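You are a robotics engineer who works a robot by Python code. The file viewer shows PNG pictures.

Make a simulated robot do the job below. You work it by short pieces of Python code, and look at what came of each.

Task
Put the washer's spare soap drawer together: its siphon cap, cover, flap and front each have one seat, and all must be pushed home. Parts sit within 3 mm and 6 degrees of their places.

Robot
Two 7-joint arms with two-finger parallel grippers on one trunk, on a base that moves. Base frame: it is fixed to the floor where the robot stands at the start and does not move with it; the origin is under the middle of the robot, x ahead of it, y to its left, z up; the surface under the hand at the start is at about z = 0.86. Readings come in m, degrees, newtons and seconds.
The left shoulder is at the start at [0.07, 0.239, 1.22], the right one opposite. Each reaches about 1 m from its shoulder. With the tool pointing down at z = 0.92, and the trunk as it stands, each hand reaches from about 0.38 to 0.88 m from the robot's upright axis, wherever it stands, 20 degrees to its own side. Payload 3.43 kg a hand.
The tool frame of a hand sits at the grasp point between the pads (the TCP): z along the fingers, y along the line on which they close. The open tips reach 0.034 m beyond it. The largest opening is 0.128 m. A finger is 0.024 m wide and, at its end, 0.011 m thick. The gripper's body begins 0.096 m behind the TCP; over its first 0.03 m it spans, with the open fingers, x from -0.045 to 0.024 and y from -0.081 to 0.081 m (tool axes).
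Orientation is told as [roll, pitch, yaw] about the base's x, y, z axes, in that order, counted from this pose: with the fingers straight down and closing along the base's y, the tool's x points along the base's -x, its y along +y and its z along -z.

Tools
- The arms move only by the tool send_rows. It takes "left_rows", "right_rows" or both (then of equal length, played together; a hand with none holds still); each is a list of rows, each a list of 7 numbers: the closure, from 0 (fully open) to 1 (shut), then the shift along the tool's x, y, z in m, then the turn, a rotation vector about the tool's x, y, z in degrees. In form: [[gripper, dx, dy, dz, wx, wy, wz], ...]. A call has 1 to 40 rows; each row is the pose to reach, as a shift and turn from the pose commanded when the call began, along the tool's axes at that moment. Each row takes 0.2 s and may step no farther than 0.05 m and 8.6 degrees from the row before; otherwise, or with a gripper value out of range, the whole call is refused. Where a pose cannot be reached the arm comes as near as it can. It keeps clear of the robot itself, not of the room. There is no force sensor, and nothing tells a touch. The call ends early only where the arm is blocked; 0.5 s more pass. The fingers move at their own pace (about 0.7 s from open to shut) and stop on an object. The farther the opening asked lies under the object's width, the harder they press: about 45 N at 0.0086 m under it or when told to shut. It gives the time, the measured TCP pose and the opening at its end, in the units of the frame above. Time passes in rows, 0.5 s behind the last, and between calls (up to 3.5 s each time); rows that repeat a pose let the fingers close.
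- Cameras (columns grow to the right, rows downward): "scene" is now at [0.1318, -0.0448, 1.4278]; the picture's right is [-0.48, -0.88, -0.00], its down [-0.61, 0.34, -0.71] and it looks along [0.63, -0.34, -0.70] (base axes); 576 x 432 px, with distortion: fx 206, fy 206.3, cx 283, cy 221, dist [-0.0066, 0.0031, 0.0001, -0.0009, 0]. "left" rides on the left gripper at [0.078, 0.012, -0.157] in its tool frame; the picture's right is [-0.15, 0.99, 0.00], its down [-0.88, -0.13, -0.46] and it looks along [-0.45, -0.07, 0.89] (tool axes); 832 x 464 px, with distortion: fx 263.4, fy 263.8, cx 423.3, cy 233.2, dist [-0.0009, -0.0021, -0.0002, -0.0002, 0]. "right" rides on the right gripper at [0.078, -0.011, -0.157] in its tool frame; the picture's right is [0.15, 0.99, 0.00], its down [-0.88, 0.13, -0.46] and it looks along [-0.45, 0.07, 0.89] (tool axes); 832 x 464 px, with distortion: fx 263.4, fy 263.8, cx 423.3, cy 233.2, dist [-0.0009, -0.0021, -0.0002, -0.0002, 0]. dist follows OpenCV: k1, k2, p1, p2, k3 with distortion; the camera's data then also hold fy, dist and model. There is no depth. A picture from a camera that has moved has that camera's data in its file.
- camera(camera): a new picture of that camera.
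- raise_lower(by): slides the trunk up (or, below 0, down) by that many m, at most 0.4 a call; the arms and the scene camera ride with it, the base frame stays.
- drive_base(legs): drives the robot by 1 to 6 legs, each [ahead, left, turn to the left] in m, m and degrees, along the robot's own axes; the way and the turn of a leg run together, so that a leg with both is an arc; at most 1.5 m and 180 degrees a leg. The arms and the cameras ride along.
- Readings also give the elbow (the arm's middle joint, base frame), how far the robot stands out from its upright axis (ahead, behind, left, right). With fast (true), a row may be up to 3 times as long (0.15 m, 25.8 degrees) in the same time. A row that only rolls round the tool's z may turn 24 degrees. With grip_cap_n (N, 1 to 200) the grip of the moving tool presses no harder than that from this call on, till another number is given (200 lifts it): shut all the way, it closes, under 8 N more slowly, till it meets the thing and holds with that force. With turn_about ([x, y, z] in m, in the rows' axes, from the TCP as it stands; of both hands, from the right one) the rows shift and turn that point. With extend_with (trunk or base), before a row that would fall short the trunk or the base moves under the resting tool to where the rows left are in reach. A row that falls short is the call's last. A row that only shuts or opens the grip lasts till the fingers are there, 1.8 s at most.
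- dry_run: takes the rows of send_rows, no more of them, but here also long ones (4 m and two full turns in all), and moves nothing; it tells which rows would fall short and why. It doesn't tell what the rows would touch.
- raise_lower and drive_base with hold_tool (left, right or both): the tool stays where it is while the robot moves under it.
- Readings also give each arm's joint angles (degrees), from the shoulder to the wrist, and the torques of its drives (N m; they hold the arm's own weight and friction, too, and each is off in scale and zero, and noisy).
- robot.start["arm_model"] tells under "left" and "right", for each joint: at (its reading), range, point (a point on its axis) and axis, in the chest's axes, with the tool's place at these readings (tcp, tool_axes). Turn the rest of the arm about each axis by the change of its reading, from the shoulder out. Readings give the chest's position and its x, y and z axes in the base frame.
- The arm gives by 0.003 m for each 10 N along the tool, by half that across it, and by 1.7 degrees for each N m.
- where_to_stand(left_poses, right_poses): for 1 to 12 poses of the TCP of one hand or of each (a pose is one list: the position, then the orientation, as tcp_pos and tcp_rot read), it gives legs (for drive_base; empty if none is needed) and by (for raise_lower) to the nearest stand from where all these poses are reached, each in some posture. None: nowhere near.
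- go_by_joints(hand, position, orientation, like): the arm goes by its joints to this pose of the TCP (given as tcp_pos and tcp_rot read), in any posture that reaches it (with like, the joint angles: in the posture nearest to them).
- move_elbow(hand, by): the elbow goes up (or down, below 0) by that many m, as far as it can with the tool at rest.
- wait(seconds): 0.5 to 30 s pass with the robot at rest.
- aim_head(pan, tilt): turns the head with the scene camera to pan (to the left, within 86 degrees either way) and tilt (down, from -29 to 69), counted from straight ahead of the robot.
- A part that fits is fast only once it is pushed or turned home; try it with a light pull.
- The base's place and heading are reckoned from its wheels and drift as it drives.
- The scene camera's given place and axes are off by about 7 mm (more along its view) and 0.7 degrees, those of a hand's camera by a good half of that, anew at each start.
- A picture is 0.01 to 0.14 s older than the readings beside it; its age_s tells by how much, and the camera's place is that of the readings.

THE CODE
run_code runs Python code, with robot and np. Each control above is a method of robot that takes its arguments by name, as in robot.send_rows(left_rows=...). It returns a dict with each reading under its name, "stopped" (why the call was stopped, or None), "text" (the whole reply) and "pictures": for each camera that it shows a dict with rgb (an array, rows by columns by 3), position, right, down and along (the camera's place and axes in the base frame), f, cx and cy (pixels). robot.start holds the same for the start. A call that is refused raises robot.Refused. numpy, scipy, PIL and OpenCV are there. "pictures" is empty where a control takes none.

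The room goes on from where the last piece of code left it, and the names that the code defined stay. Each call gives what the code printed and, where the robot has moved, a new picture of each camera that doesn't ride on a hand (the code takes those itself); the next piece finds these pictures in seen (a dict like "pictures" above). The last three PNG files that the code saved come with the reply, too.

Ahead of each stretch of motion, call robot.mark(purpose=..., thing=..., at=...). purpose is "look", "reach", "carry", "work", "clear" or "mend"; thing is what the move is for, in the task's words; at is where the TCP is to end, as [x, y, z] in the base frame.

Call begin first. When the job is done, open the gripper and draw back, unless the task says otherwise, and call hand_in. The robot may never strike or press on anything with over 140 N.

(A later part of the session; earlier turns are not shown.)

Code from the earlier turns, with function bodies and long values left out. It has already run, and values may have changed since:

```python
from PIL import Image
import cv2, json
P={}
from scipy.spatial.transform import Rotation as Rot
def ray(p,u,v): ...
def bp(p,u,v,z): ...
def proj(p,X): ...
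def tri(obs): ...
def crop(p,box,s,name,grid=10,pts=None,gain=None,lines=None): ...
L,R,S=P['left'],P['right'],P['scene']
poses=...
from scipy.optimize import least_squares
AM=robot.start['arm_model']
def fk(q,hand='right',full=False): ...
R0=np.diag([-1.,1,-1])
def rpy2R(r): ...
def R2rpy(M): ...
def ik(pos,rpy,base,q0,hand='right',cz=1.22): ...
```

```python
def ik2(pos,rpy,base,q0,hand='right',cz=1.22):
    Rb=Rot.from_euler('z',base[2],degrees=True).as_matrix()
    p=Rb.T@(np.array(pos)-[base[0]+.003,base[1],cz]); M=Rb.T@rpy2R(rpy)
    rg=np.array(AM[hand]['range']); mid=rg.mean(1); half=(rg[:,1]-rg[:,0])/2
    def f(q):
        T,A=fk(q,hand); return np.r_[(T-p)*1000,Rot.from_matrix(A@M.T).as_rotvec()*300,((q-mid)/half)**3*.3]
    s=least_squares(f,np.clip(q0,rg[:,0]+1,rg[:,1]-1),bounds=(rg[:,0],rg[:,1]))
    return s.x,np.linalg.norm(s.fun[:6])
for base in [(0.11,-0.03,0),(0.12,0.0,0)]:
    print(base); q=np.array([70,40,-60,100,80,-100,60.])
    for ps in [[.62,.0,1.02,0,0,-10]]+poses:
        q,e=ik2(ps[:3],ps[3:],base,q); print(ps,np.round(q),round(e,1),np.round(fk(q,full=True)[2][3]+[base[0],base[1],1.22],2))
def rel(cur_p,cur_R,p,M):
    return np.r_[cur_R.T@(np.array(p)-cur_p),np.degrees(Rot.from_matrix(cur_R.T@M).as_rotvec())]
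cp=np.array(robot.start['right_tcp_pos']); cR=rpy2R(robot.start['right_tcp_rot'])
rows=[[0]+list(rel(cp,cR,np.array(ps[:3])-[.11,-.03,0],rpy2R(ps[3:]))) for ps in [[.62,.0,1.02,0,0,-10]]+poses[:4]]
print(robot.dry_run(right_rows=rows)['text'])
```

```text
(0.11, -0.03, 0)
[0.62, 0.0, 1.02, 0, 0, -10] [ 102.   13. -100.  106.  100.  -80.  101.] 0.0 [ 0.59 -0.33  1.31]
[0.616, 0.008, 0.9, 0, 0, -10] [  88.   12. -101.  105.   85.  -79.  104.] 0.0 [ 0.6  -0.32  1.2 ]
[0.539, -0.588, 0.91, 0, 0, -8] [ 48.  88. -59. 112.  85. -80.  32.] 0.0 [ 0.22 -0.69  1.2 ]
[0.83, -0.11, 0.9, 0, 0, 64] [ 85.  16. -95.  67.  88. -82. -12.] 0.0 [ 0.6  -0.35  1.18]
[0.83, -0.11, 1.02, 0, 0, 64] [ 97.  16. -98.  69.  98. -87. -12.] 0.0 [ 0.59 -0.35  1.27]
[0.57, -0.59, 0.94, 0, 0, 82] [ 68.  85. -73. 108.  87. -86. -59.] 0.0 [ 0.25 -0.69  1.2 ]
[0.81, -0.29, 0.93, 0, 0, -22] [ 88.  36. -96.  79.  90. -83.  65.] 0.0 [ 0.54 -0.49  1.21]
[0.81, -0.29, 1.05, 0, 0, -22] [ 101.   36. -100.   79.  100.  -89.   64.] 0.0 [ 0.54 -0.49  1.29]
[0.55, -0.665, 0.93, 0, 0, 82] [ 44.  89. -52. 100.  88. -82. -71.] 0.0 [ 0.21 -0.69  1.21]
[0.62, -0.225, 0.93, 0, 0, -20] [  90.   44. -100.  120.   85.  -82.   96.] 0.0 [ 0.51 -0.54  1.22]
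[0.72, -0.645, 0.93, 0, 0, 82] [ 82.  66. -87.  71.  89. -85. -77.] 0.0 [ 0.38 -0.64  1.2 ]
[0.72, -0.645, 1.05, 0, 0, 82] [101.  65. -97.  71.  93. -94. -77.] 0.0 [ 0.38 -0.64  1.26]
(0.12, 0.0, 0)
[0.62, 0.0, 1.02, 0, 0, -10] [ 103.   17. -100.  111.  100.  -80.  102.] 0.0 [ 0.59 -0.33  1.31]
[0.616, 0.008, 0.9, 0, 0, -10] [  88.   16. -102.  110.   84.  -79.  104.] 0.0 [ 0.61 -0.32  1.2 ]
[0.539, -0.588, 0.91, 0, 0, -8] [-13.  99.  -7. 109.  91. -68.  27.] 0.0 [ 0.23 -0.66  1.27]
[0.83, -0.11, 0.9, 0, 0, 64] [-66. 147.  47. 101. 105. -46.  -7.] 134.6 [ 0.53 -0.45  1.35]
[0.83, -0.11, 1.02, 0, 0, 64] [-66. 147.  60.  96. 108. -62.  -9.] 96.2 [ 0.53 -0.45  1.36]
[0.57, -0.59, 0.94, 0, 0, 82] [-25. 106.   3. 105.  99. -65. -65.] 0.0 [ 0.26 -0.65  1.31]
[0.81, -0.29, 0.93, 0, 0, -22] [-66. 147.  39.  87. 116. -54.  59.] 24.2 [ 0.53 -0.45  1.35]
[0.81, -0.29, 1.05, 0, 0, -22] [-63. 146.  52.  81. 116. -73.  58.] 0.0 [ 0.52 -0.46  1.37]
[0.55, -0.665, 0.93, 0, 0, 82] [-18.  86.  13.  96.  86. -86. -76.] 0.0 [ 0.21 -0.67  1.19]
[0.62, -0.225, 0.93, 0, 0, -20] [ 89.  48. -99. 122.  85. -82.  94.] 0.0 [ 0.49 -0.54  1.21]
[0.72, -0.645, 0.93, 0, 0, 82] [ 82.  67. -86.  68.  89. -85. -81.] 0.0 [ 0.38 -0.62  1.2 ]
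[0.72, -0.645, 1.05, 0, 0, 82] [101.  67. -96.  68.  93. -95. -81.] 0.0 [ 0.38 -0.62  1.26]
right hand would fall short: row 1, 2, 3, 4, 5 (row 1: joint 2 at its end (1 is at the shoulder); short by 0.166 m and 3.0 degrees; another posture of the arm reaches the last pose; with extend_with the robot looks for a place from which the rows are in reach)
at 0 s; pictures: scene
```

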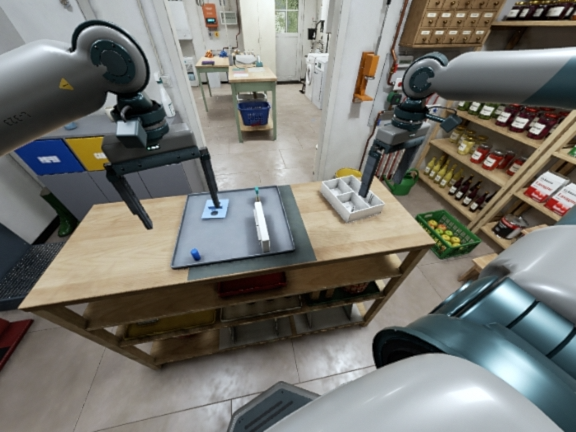

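```python
print('crate',[bp(R,u,v,0)[:2] for u,v in [(146,62),(146,150)]],[bp(S,u,v,0)[:2] for u,v in [(440,260),(420,228),(476,243)]])
print('shelf feet',[bp(S,u,v,0)[:2] for u,v in [(470,236),(412,178),(500,258),(490,272)]], bp(R,146,8,0))
for base in [(0.0,-0.44,-18),(0.01,-0.40,-22),(0.02,-0.37,-25)]:
    print(base, 'gap',0.505-(base[0]*.9516-base[1]*.307)); q=np.array(AM['left']['at'])
    for ps in poses[1:]:
        q,e=ik2(ps[:3],ps[3:],base,q,'left'); print(ps,np.round(q),round(e,1))
print(AM['left']['range'])
crop(S,(380,0,576,330),4,'a.png',grid=20)
```

```text
crate [array([ 0.3803, -1.6747]), array([ 0.7471, -1.786 ])] [array([ 0.376 , -1.6694]), array([ 0.6949, -1.8522]), array([ 0.3323, -2.1288])]
shelf feet [array([ 0.4054, -2.169 ]), array([ 1.3084, -2.5452]), array([ 0.1452, -2.1331]), array([ 0.1145, -1.91  ])] [ 0.1972 -1.6204  0.    ]
(0.0, -0.44, -18) gap 0.36992
[0.539, -0.588, 0.91, 0, 0, -8] [  91.   18. -103.  101.  -91.   77.  -87.] 0.0
[0.83, -0.11, 0.9, 0, 0, 64] [ 84.  53. -93.  57. -89.  81. -94.] 0.0
[0.83, -0.11, 1.02, 0, 0, 64] [  98.   53. -100.   58.  -84.   90.  -93.] 0.0
[0.57, -0.59, 0.94, 0, 0, 82] [  94.   18. -103.   97.  -87.   78.   -3.] 0.0
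[0.81, -0.29, 0.93, 0, 0, -22] [  89.   42.  -97.   67.  -88.   82. -159.] 0.0
[0.81, -0.29, 1.05, 0, 0, -22] [ 101.   42. -100.   67.  -81.   90. -159.] 0.0
[0.55, -0.665, 0.93, 0, 0, 82] [  92.    8. -102.   88.  -87.   78.   -1.] 0.0
[0.62, -0.225, 0.93, 0, 0, -20] [  87.   66.  -95.  113.  -94.   83. -135.] 0.0
[0.72, -0.645, 0.93, 0, 0, 82] [ 89.   5. -99.  53. -85.  82. -33.] 0.0
[0.72, -0.645, 1.05, 0, 0, 82] [ 100.    5. -102.   53.  -75.   88.  -34.] 0.0
(0.01, -0.4, -22) gap 0.372684
[0.539, -0.588, 0.91, 0, 0, -8] [  91.   18. -103.  101.  -91.   77.  -83.] 0.0
[0.83, -0.11, 0.9, 0, 0, 64] [ 83.  59. -93.  67. -90.  81. -86.] 0.0
[0.83, -0.11, 1.02, 0, 0, 64] [  99.   59. -100.   68.  -85.   90.  -85.] 0.0
[0.57, -0.59, 0.94, 0, 0, 82] [  94.   18. -103.   96.  -87.   78.    1.] 0.0
[0.81, -0.29, 0.93, 0, 0, -22] [  89.   46.  -97.   74.  -88.   82. -152.] 0.0
[0.81, -0.29, 1.05, 0, 0, -22] [ 102.   45. -101.   73.  -81.   90. -153.] 0.0
[0.55, -0.665, 0.93, 0, 0, 82] [  92.    8. -102.   86.  -87.   79.    2.] 0.0
[0.62, -0.225, 0.93, 0, 0, -20] [  86.   68.  -95.  118.  -95.   84. -128.] 0.0
[0.72, -0.645, 0.93, 0, 0, 82] [ 89.   7. -99.  54. -85.  82. -29.] 0.0
[0.72, -0.645, 1.05, 0, 0, 82] [ 100.    6. -102.   53.  -75.   88.  -30.] 0.0
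(0.02, -0.37, -25) gap 0.372378
[0.539, -0.588, 0.91, 0, 0, -8] [  91.   18. -103.  100.  -91.   77.  -81.] 0.0
[0.83, -0.11, 0.9, 0, 0, 64] [ 82.  63. -92.  74. -91.  81. -80.] 0.0
[0.83, -0.11, 1.02, 0, 0, 64] [ 99.  63. -99.  75. -86.  90. -80.] 0.0
[0.57, -0.59, 0.94, 0, 0, 82] [  94.   18. -103.   96.  -87.   78.    4.] 0.0
[0.81, -0.29, 0.93, 0, 0, -22] [  89.   49.  -98.   78.  -89.   82. -147.] 0.0
[0.81, -0.29, 1.05, 0, 0, -22] [ 102.   48. -101.   78.  -82.   90. -148.] 0.0
[0.55, -0.665, 0.93, 0, 0, 82] [  92.    8. -102.   85.  -87.   79.    4.] 0.0
[0.62, -0.225, 0.93, 0, 0, -20] [  86.   69.  -94.  121.  -95.   84. -122.] 0.0
[0.72, -0.645, 0.93, 0, 0, 82] [ 89.   7. -99.  54. -85.  82. -26.] 0.0
[0.72, -0.645, 1.05, 0, 0, 82] [ 100.    7. -102.   54.  -75.   88.  -28.] 0.0
[[-66.0, 170.0], [-23.0, 147.0], [-147.0, 147.0], [2.0, 144.0], [-164.0, 164.0], [-115.0, 115.0], [-172.0, 172.0]]
at 0 s; pictures: a.png
```

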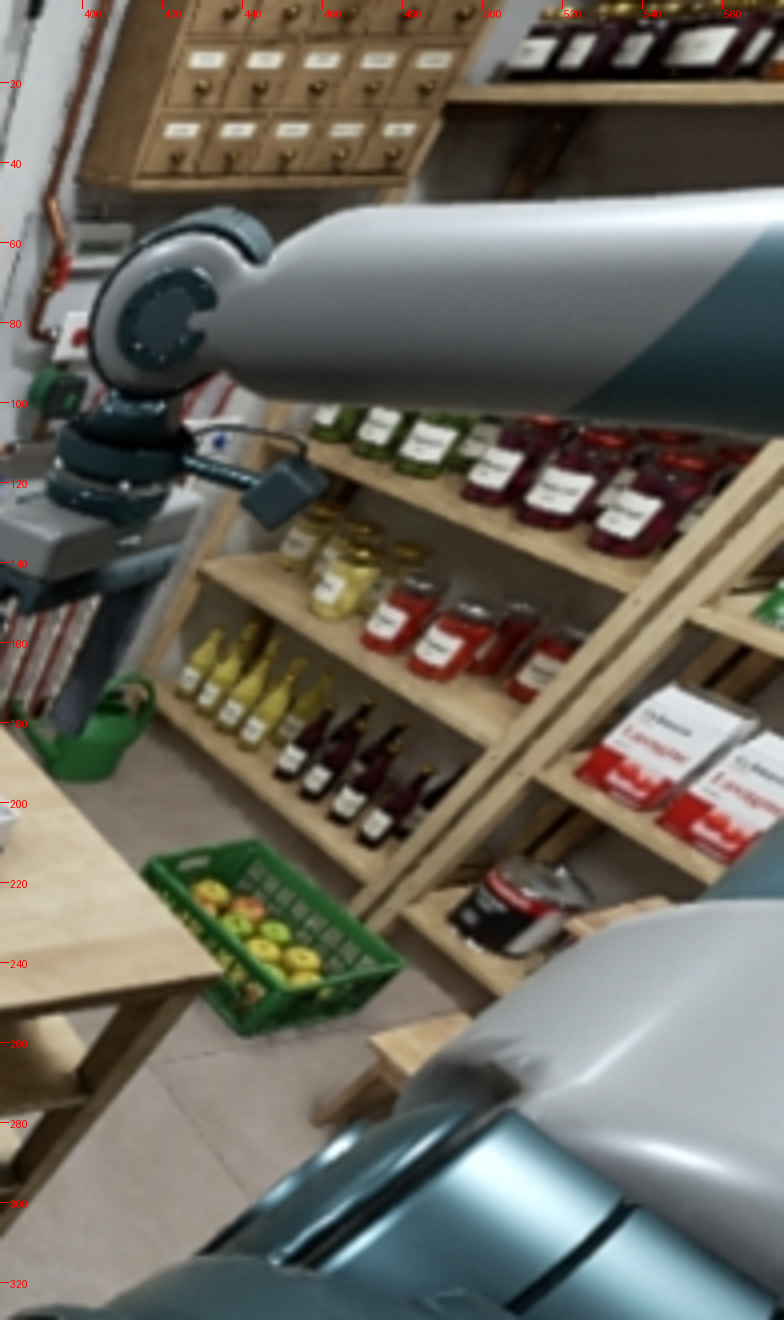

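```python
from scipy.spatial.transform import Slerp
from scipy.interpolate import CubicSpline, PchipInterpolator
import pickle
ST={'r':robot.start,'g':0.0}
def sync(r=None):
    r=r or ST['r']; ST['p']=np.array(r['left_tcp_pos'],float); ST['R']=rpy2R(r['left_tcp_rot'])
sync()
SH=[]
def keep(r,p,name):
    p=dict(p); p['tp']=np.array(r['left_tcp_pos']); p['tR']=rpy2R(r['left_tcp_rot']); p['w']=r['left_grip_width']; p['name']=name; p['q']=r['left_joint angles']; SH.append(p); return p
L=keep(robot.start,P['left'],'start')
def shot(name,n=3,cam='left'):
    ims=[]
    for i in range(n):
        r=robot.camera(camera=cam); ims.append(r['pictures'][cam]['rgb'].astype(float))
    p=dict(r['pictures'][cam]); p['rgb']=np.mean(ims,0).round().astype(np.uint8)
    if cam!='left': return p
    rr=r if 'left_tcp_pos' in r else ST['r']
    return keep(rr,p,name)
def show(r):
    print('t',r['time'],'stopped',r['stopped'],'pos',r['left_tcp_pos'],'rot',r['left_tcp_rot'],'w',r['left_grip_width'])
    print(' q',r['left_joint angles'],'tq',r['left_joint torques'],'chest',r['chest position'])
    print(' meas-cmd mm',np.round((np.array(r['left_tcp_pos'])-ST['p'])*1000,1),'deg',np.round(np.degrees(Rot.from_matrix(rpy2R(r['left_tcp_rot'])@ST['R'].T).as_rotvec()),2))
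def w2g(w): return float(np.clip(1-w/0.128,0,1))
def mkrows(way,v=0.16,wv=32,n=None,gfrac=(0,1),width=None):
    # way: list of (pos,rpy); smooth path from the commanded pose
    Ps=np.array([ST['p']]+[np.array(w[0],float) for w in way]); Rs=Rot.from_matrix([ST['R']]+[rpy2R(w[1]) for w in way])
    d=np.maximum(np.linalg.norm(np.diff(Ps,axis=0),axis=1)/v,[np.degrees((Rs[i].inv()*Rs[i+1]).magnitude())/wv for i in range(len(way))])+1e-4
    s=np.r_[0,np.cumsum(d)]; T=s[-1]
    f=PchipInterpolator(s,Ps) if len(way)>1 else (lambda x:Ps[0]+(Ps[1]-Ps[0])*x/T)
    sl=Slerp(s,Rs)
    N=n or max(2,int(np.ceil(T/0.2*1.25)))
    while True:
        u=(np.arange(N)+.5)/N; sp=np.minimum(1,np.minimum(u,1-u)/0.2+0.1); ss=np.minimum(np.cumsum(sp)/sp.sum()*T,T)
        g0=ST['g']; g1=g0 if width is None else w2g(width)
        rows=[]
        for i,x in enumerate(ss):
            k=np.clip(((i+1)/N-gfrac[0])/(gfrac[1]-gfrac[0]),0,1)
            rows.append([g0+(g1-g0)*k]+list(rel(ST['p'],ST['R'],f(x),sl(x).as_matrix())))
        A=np.array([[0]*7]+rows); 
        rr=Rot.from_rotvec(A[:,4:],degrees=True)
        if np.linalg.norm(np.diff(A[:,1:4],axis=0),axis=1).max()<0.048 and np.degrees((rr[:-1].inv()*rr[1:]).magnitude()).max()<8.4: break
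        N+=1
    return [[float(x) for x in r_] for r_ in rows],Ps[-1],Rs[-1].as_matrix(),g1
def move(way,dry=False,cap=None,**k):
    rows,p,M,g=mkrows(way,**k)
    if dry: print(len(rows),robot.dry_run(left_rows=rows)['text']); return
    kw={} if cap is None else {'grip_cap_n':cap}
    r=robot.send_rows(left_rows=rows,**kw); ST.update(r=r,p=p,R=M,g=g); show(r); return r
def grip(width,cap=None,n=1):
    g=w2g(width); kw={} if cap is None else {'grip_cap_n':cap}
    r=robot.send_rows(left_rows=[[g,0,0,0,0,0,0]]*n,**kw); ST.update(r=r,g=g); show(r); return r
print(bp(L,444.2,208,.90),bp(L,442.8,199.5,.863))
robot.mark(purpose='reach',thing='siphon cap',at=[0.614,0.008,0.915])
move([([0.610,0.008,0.975],[0,0,14])],width=0.056)
p1=shot('above cap'); Image.fromarray(p1['rgb']).resize((1664,928),Image.BICUBIC).save('a.png')
```

```text
[0.611  0.0077 0.9   ] [0.6093 0.008  0.863 ]
t 2.8 stopped None pos [0.6103, 0.0087, 0.9768] rot [-0.1, -0.3, 13.8] w 0.0558
 q [87.8, 16.4, -87.2, 92.2, -92.4, 92.1, -90.7] tq [28.68, 1.6, 9.83, -0.13, 0.07, 0.11, -0.1] chest [0.003, -0.0025, 1.217]
 meas-cmd mm [0.3 0.7 1.8] deg [-0.03 -0.32 -0.2 ]
at 3 s; pictures: scene, a.png
```

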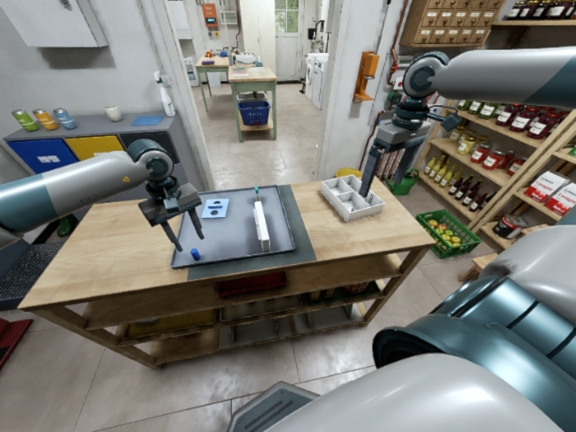

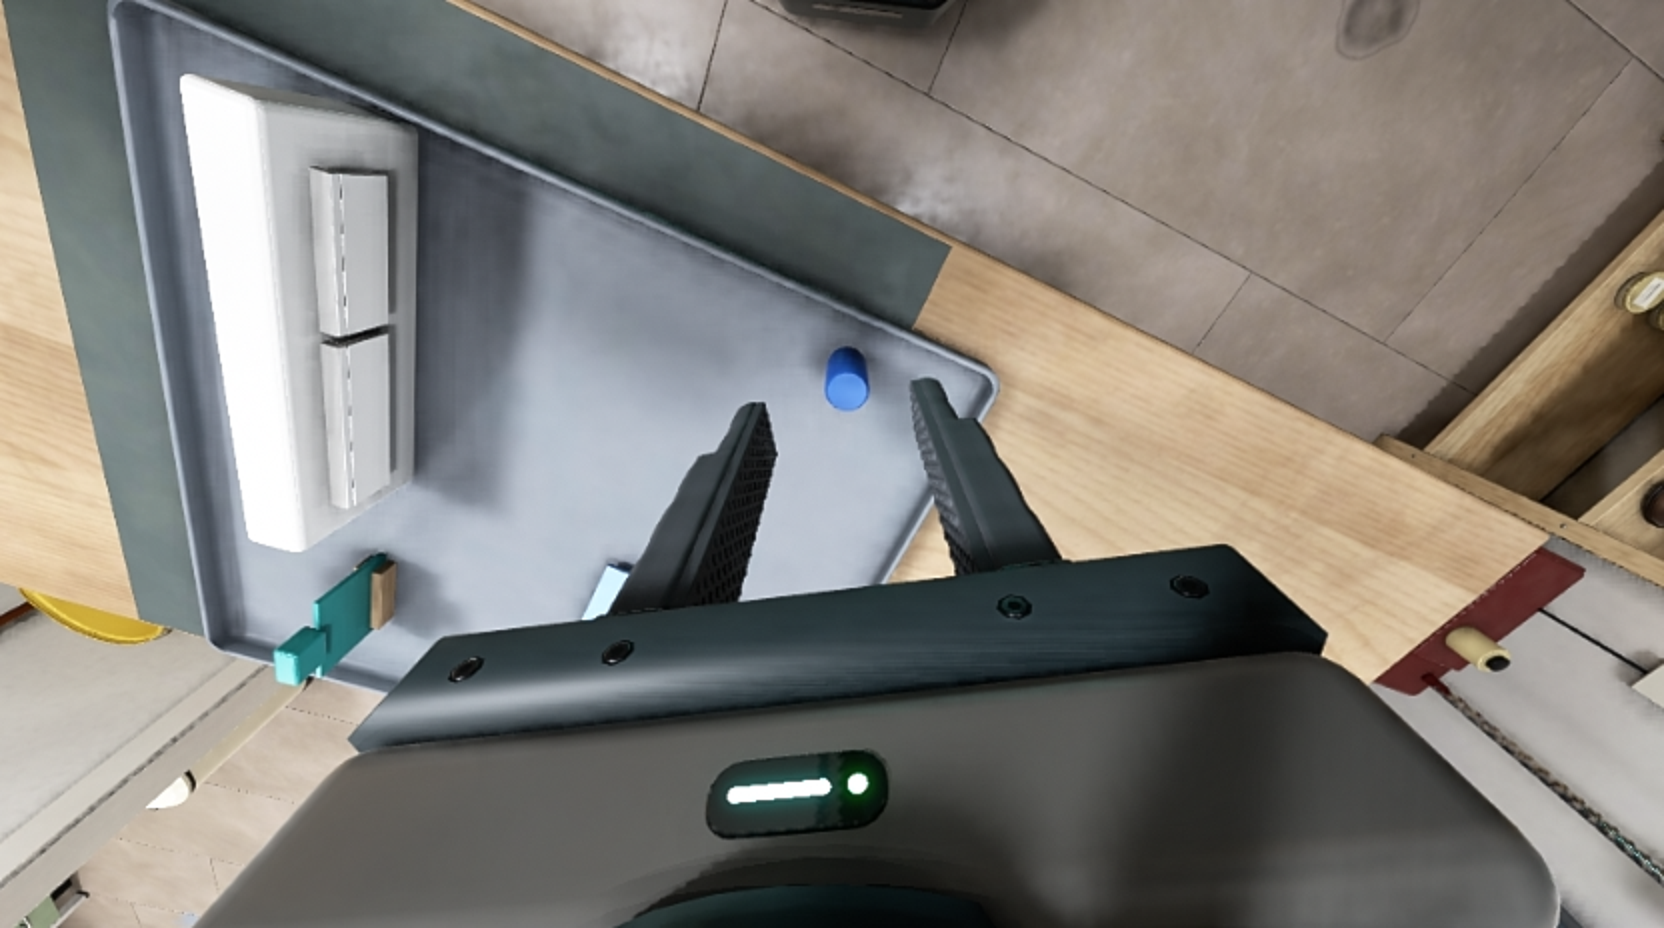

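```python
crop(p1,(360,160,500,250),10,'a.png')
crop(p1,(80,25,220,285),5,'b.png')
crop(p1,(125,265,215,355),12,'c.png')
for p in SH: print(p['tR'].T@(p['position']-p['tp']), p['tR'].T@p['right'],p['tR'].T@p['down'],p['tR'].T@p['along'])
```

```text
[ 0.0777  0.0115 -0.1573] [-0.147   0.989   0.0012] [-0.8801 -0.1302 -0.4568] [-0.4515 -0.0681  0.8896]
[ 0.0786  0.0129 -0.1578] [-0.1482  0.9889 -0.0008] [-0.8808 -0.1323 -0.4547] [-0.4497 -0.0667  0.8907]
at 3 s; pictures: a.png, b.png, c.png
```

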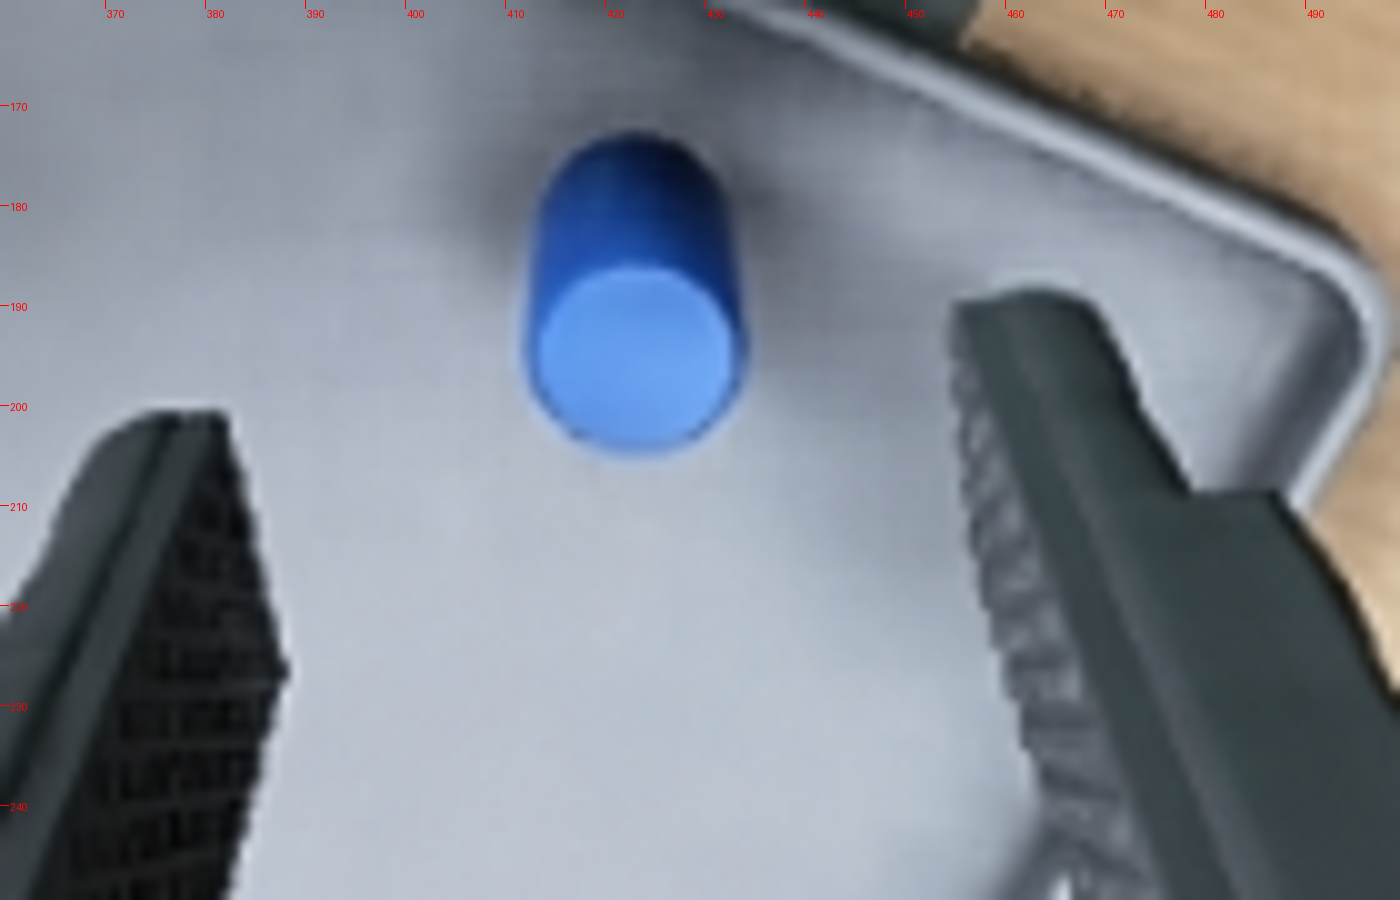

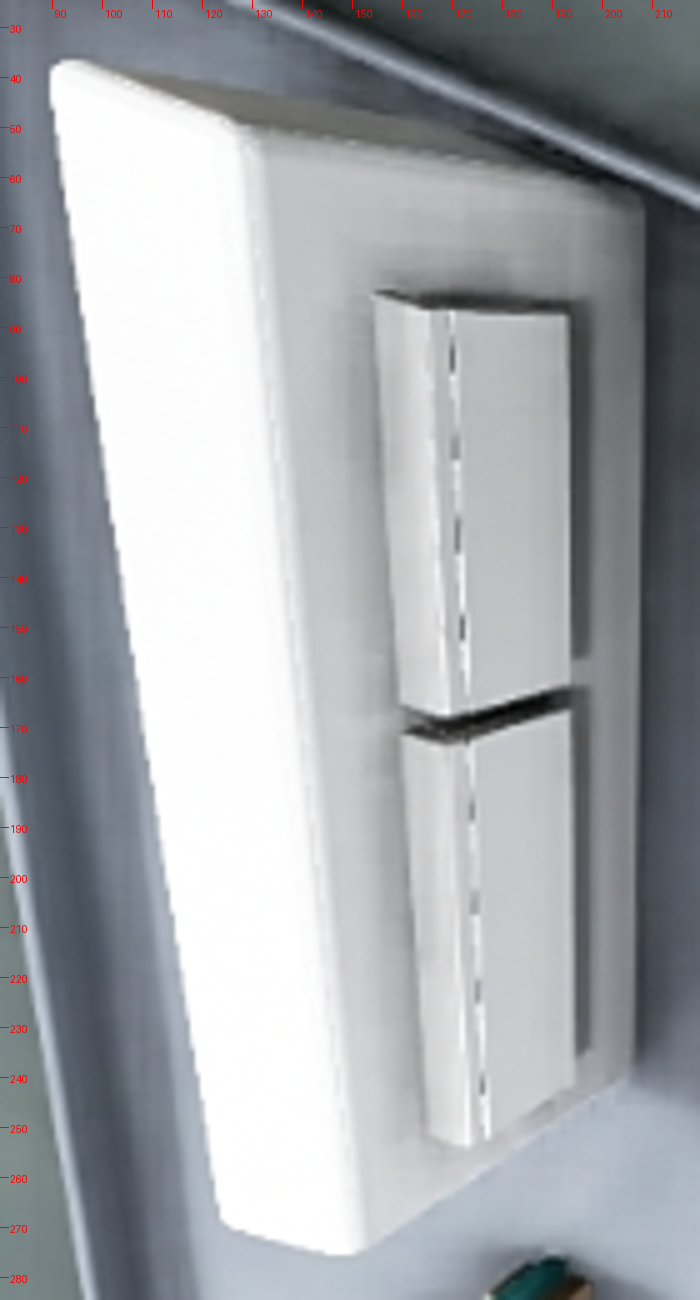

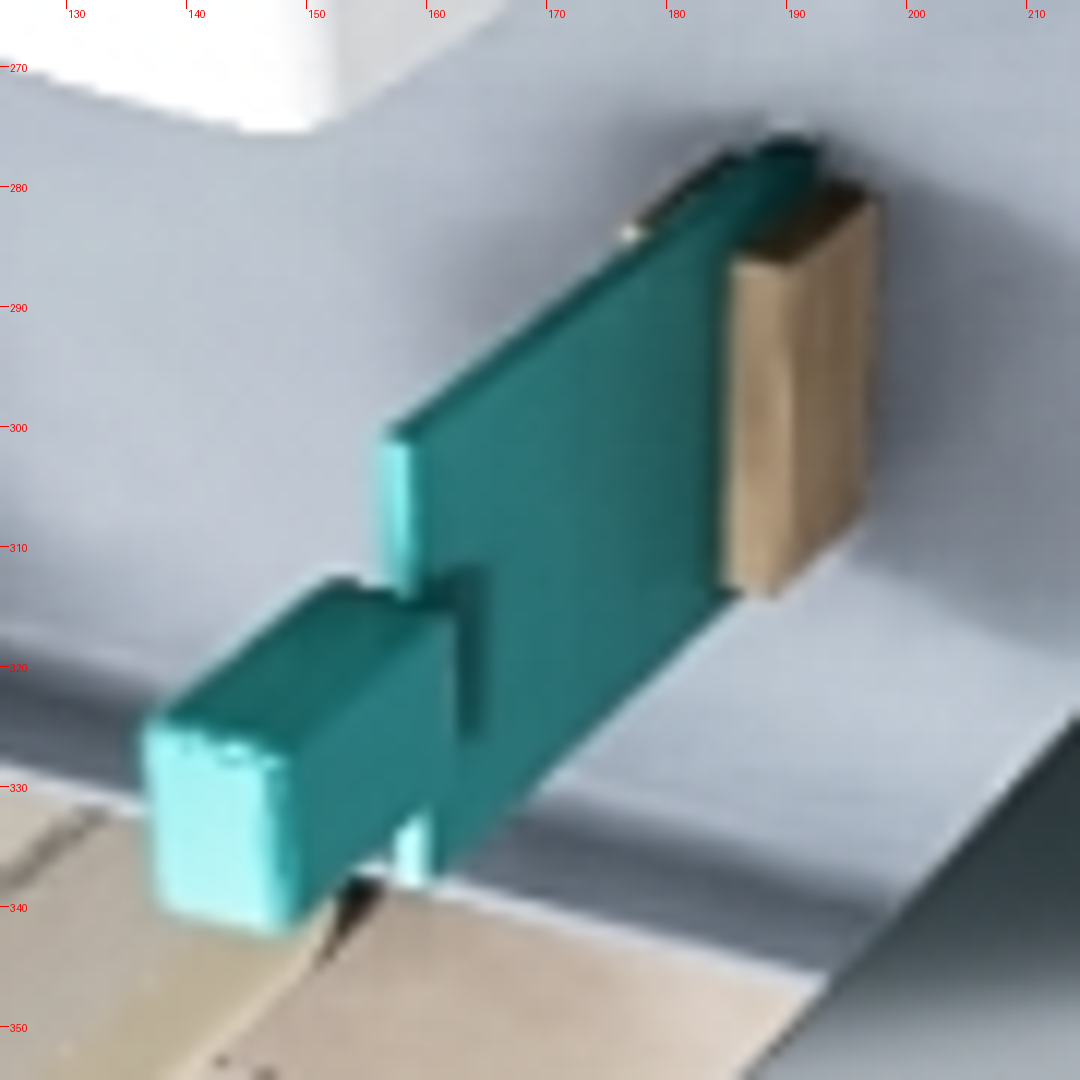

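```python
def toolcam(p):
    q=dict(p); 
    q['position']=p['tR'].T@(p['position']-p['tp'])
    for k in ('right','down','along'): q[k]=p['tR'].T@p[k]
    return q
for p in SH:
    w=p['w']; print(np.round(proj(toolcam(p),[[.012,-w/2,.034],[-.012,-w/2,.034],[.012,w/2,.034],[-.012,w/2,.034]]),1).tolist())
print(bp(p1,423,195.2,.90),bp(p1,423,195.2,.903),bp(p1,422.8,181.5,.862))
print(tri([(p1,423,195.2),(R,692,308)]),tri([(p1,423,195.2),(L,444.2,208)]))
crop(L,(320,195,360,245),20,'a.png',grid=5)
crop(L,(490,170,530,220),20,'b.png',grid=5)
crop(p1,(445,180,485,230),20,'c.png',grid=5,gain=(0,200))
```

```text
[[340.2, 207.7], [348.6, 234.8], [506.1, 184.2], [506.2, 213.7]]
[[383.7, 203.2], [390.1, 230.7], [455.7, 192.9], [458.5, 221.4]]
[0.611  0.0097 0.9   ] [0.61   0.0096 0.903 ] [0.6091 0.0092 0.862 ]
(array([0.6151, 0.0094, 0.8942]), [array([-0.7,  2. ]), array([ 0.6, -1. ])]) (array([0.6105, 0.0087, 0.9014]), [array([-1. , -0.2]), array([ 0.6, -0.1])])
at 3 s; pictures: a.png, b.png, c.png
```

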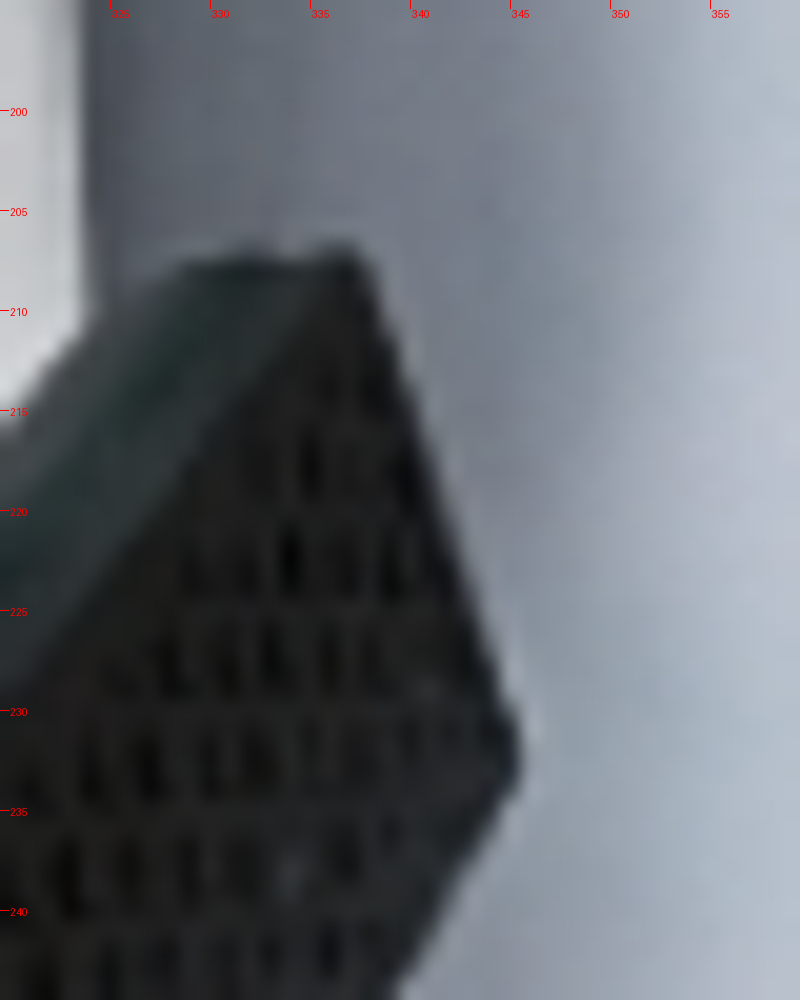

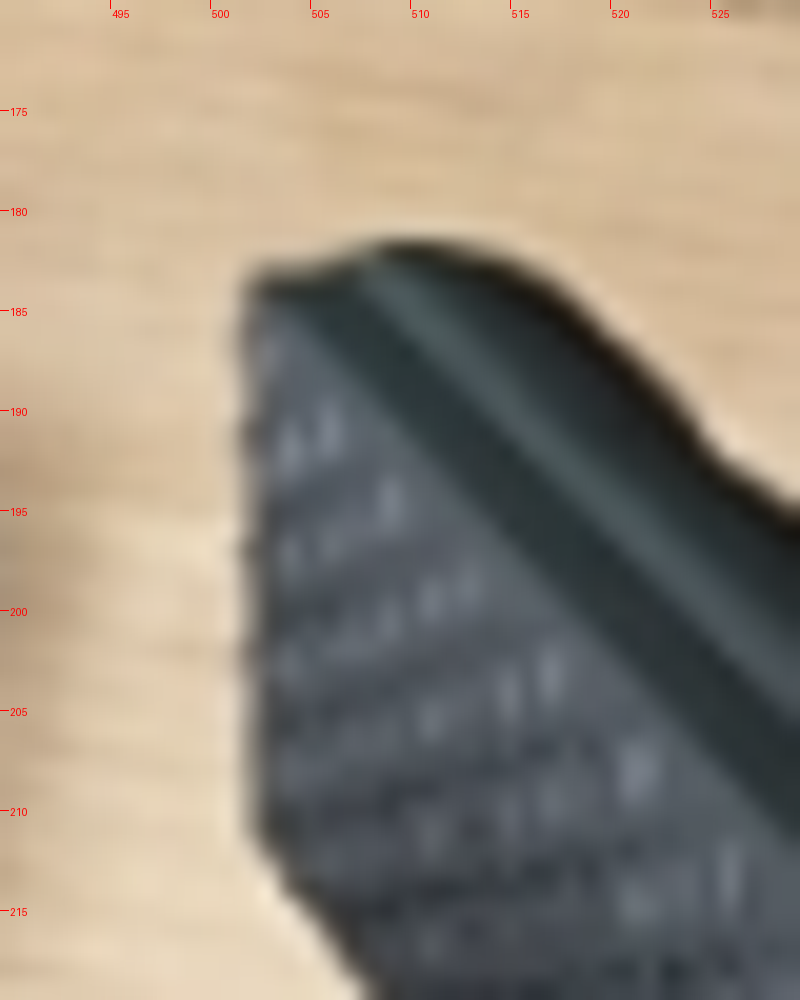

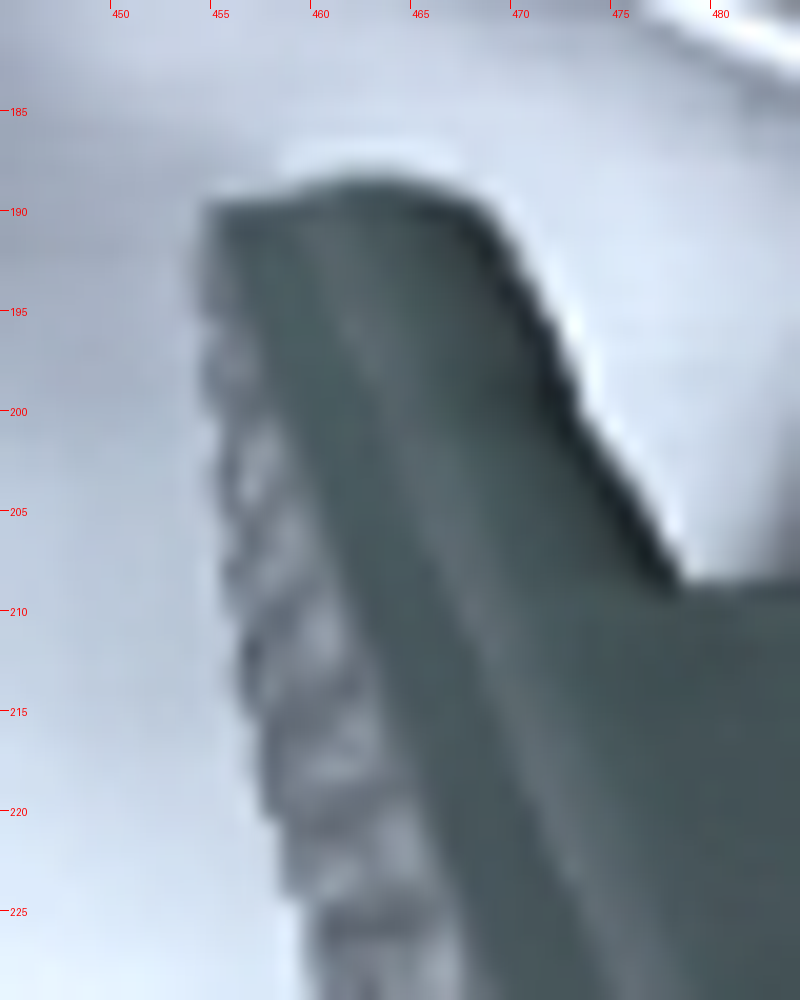

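```python
move([([0.6130,0.0103,0.9130],[0,0,14])],v=0.10,width=0.04,gfrac=(0.3,1))
grip(0)
p2=shot('cap gripped'); crop(p2,(340,150,500,290),8,'a.png')
```

```text
t 4.1 stopped None pos [0.6126, 0.0115, 0.9156] rot [0.1, -0.1, 13.8] w 0.0397
 q [83.2, 16.2, -90.0, 90.6, -96.8, 88.2, -91.8] tq [27.58, 1.99, 9.97, 0.33, -0.08, -0.06, -0.13] chest [0.003, -0.0025, 1.217]
 meas-cmd mm [-0.4  1.2  2.6] deg [ 0.12 -0.07 -0.2 ]
t 4.6 stopped None pos [0.6128, 0.011, 0.9154] rot [0.2, 0.0, 13.8] w 0.0199
 q [83.2, 16.1, -90.0, 90.5, -96.7, 88.2, -91.9] tq [28.73, 0.89, 9.68, 0.31, 0.01, 0.0, -0.06] chest [0.003, -0.0026, 1.217]
 meas-cmd mm [-0.2  0.7  2.4] deg [ 0.19  0.05 -0.2 ]
at 5 s; pictures: scene, a.png
```

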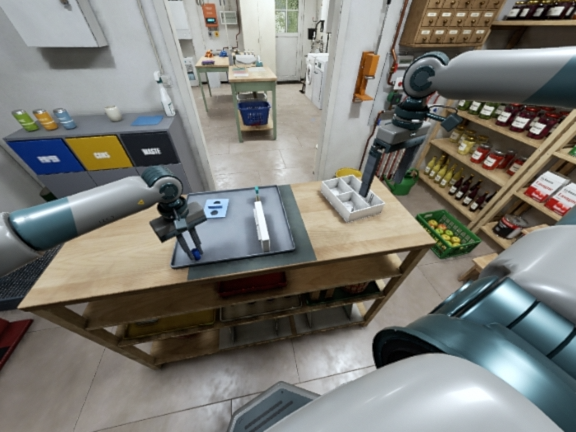

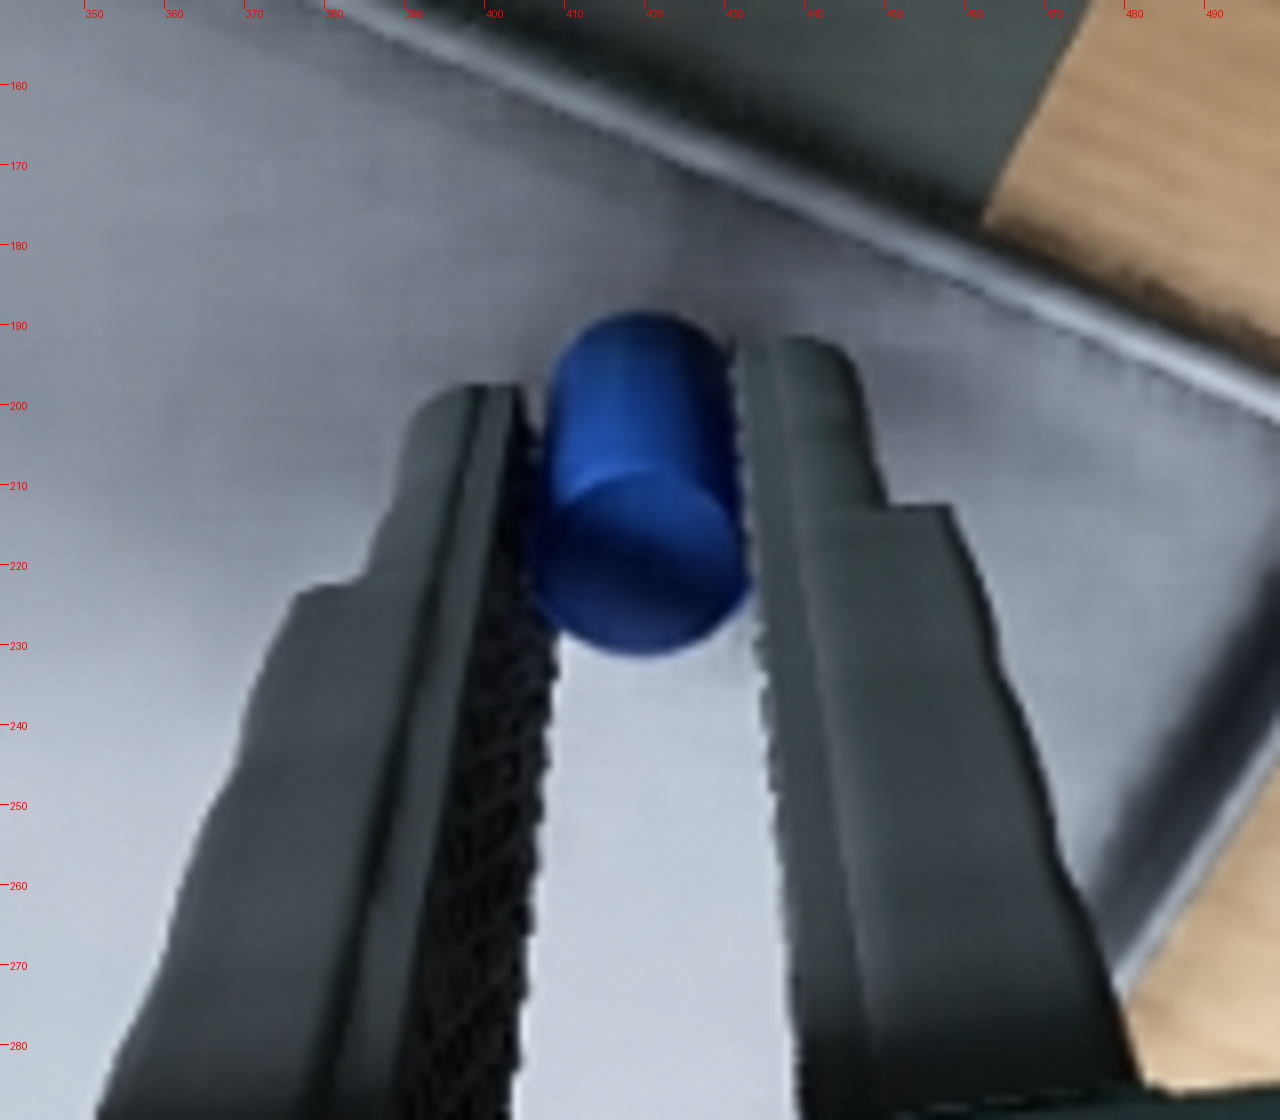

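```python
robot.mark(purpose='carry',thing='siphon cap',at=[0.539,-0.588,0.915])
move([([0.6130,0.0103,1.035],[0,0,14])],v=0.16)
p3=shot('cap lifted')
r=robot.drive_base(legs=[[0.08,-0.39,-22]]); print(r['text']); ST['r']=r; sync(r)
p4=shot('over drawer'); Image.fromarray(p4['rgb']).resize((1664,928),Image.BICUBIC).save('a.png')
Image.fromarray(p3['rgb']).resize((1664,928),Image.BICUBIC).save('b.png')
```

```text
t 6.8 stopped None pos [0.6125, 0.0114, 1.0364] rot [0.2, 0.0, 13.8] w 0.0199
 q [92.2, 16.2, -85.0, 91.1, -88.0, 95.6, -91.3] tq [27.86, 2.3, 9.65, -0.74, -0.09, -0.09, -0.18] chest [0.0043, -0.0026, 1.2213]
 meas-cmd mm [-0.5  1.1  1.4] deg [ 0.19  0.05 -0.2 ]
time: 9.8
left_tcp_pos: [0.5728, -0.6241, 1.0356]
left_tcp_rot: [0.0, 0.0, -8.3]
left_grip_width: 0.0199
left_joint angles: [92.1, 16.3, -84.9, 91.2, -88.0, 95.3, -91.3]
left_joint torques: [28.41, 2.9, 9.67, -0.8, -0.03, 0.02, -0.07]
left_elbow: [0.5784, -0.2817, 1.2376]
right_tcp_pos: [0.1994, -1.0527, 1.1092]
right_tcp_rot: [0.1, 0.2, -21.9]
right_grip_width: 0.1279
right_joint angles: [-0.8, 109.4, 5.0, 115.4, 109.3, -85.3, 25.5]
right_joint torques: [14.25, 27.28, 8.52, -1.9, -0.4, 0.38, 0.08]
right_elbow: [-0.1402, -1.0399, 1.3641]
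trunk travel left (down, up): [-0.702, 0.238]
robot x, y, heading: [0.0024, -0.4032, -22.0]
stands out: [0.66, 0.299, 0.393, 0.729]
chest position: [0.0047, -0.4085, 1.221]
chest axes: [[0.9274, -0.374, -0.0036], [0.3741, 0.9274, 0.0028], [0.0023, -0.0039, 1.0]]
head pan, tilt: [-28.7, 44.2]
at 10 s; pictures: scene, a.png, b.png
```

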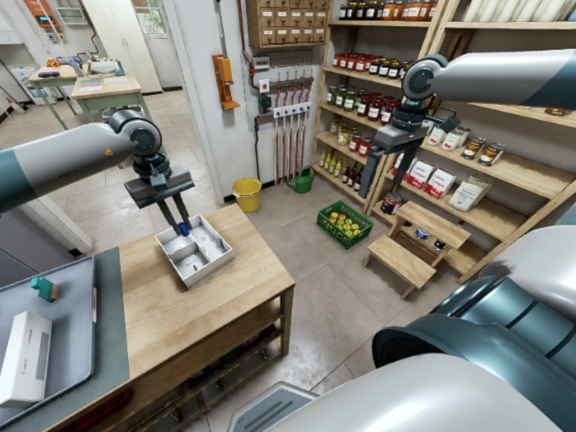

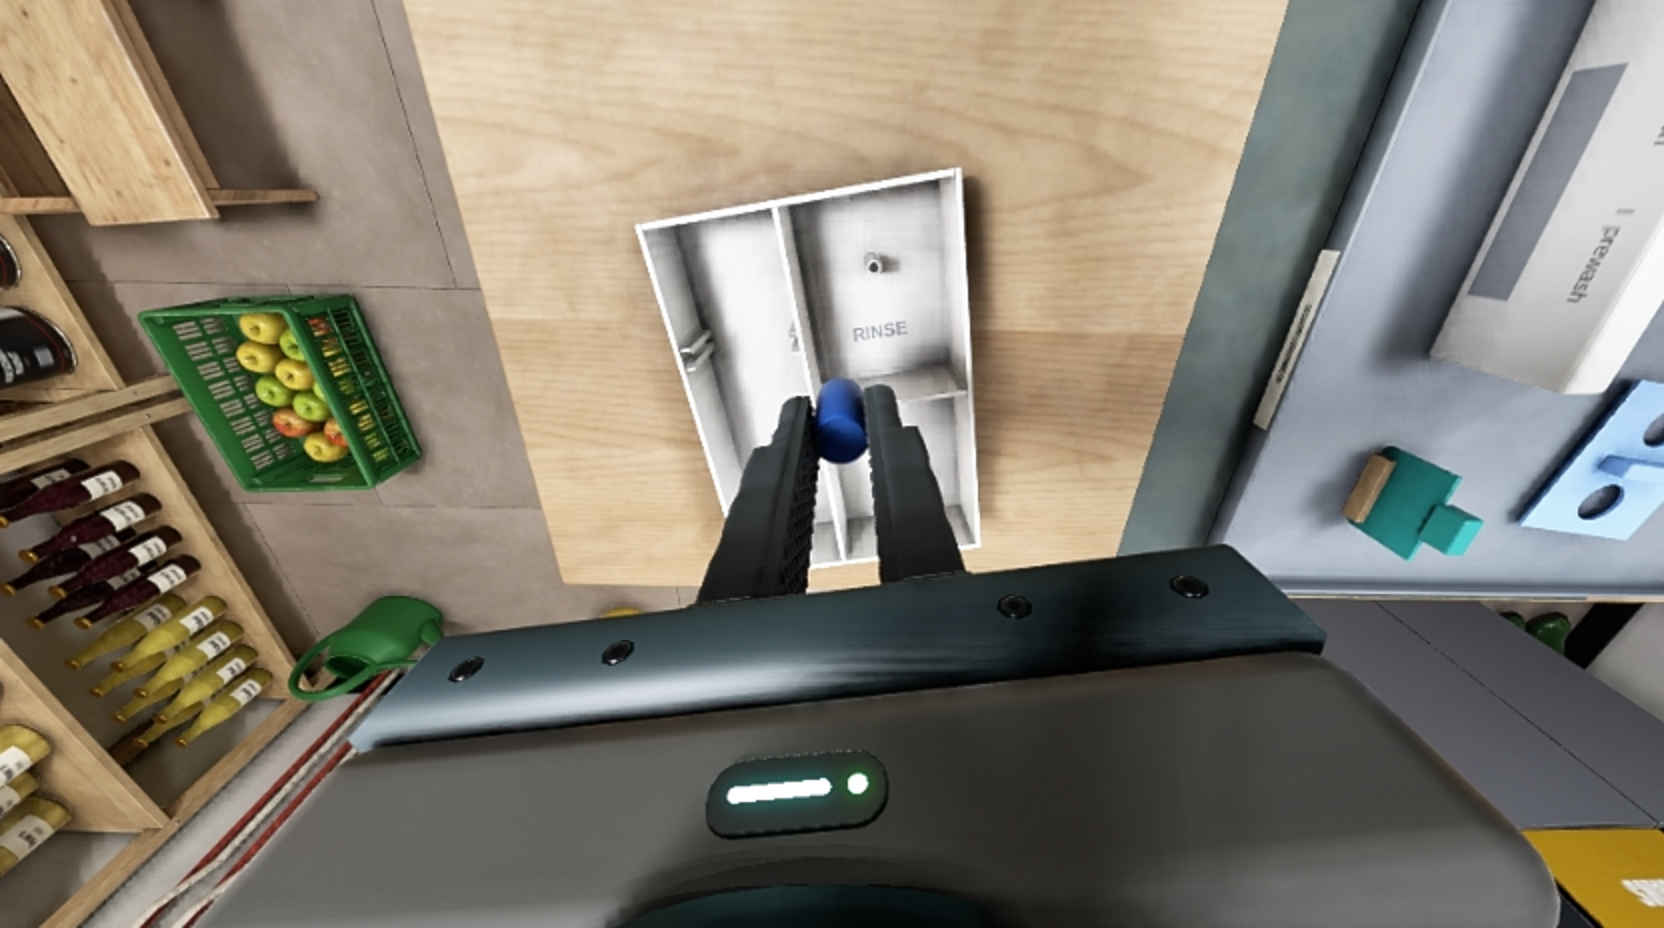

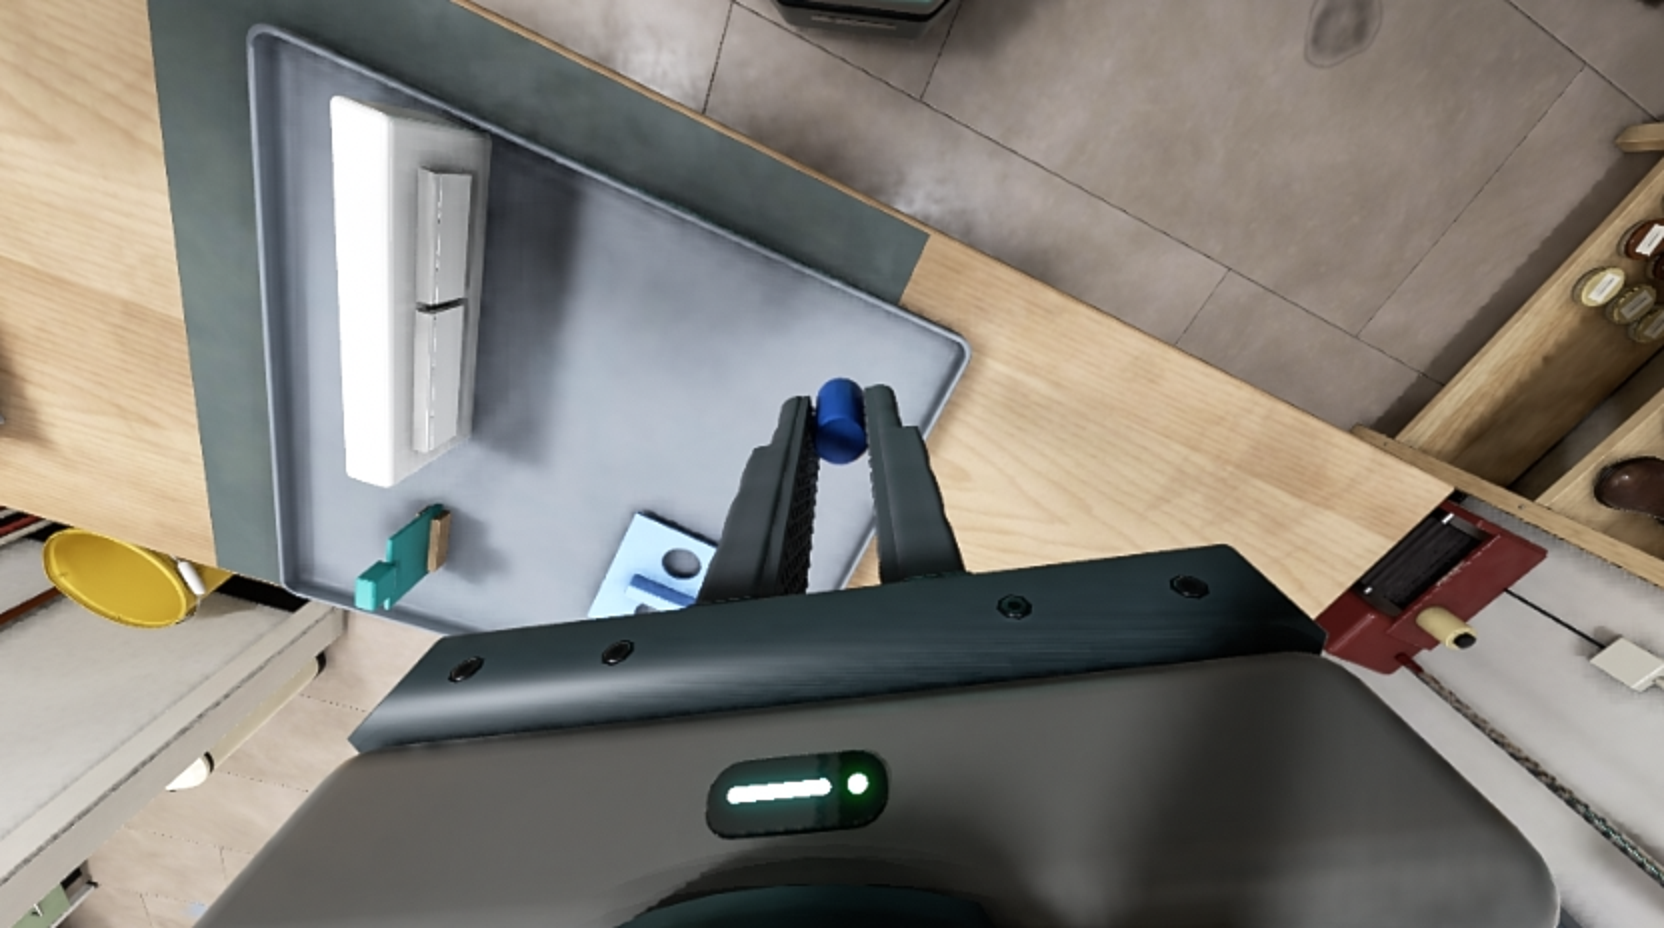

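```python
crop(p4,(305,70,505,210),8,'a.png')
crop(p4,(415,112,460,152),24,'b.png',grid=5)
crop(p4,(660,180,832,290),9,'c.png')
```

```text
at 10 s; pictures: a.png, b.png, c.png
```

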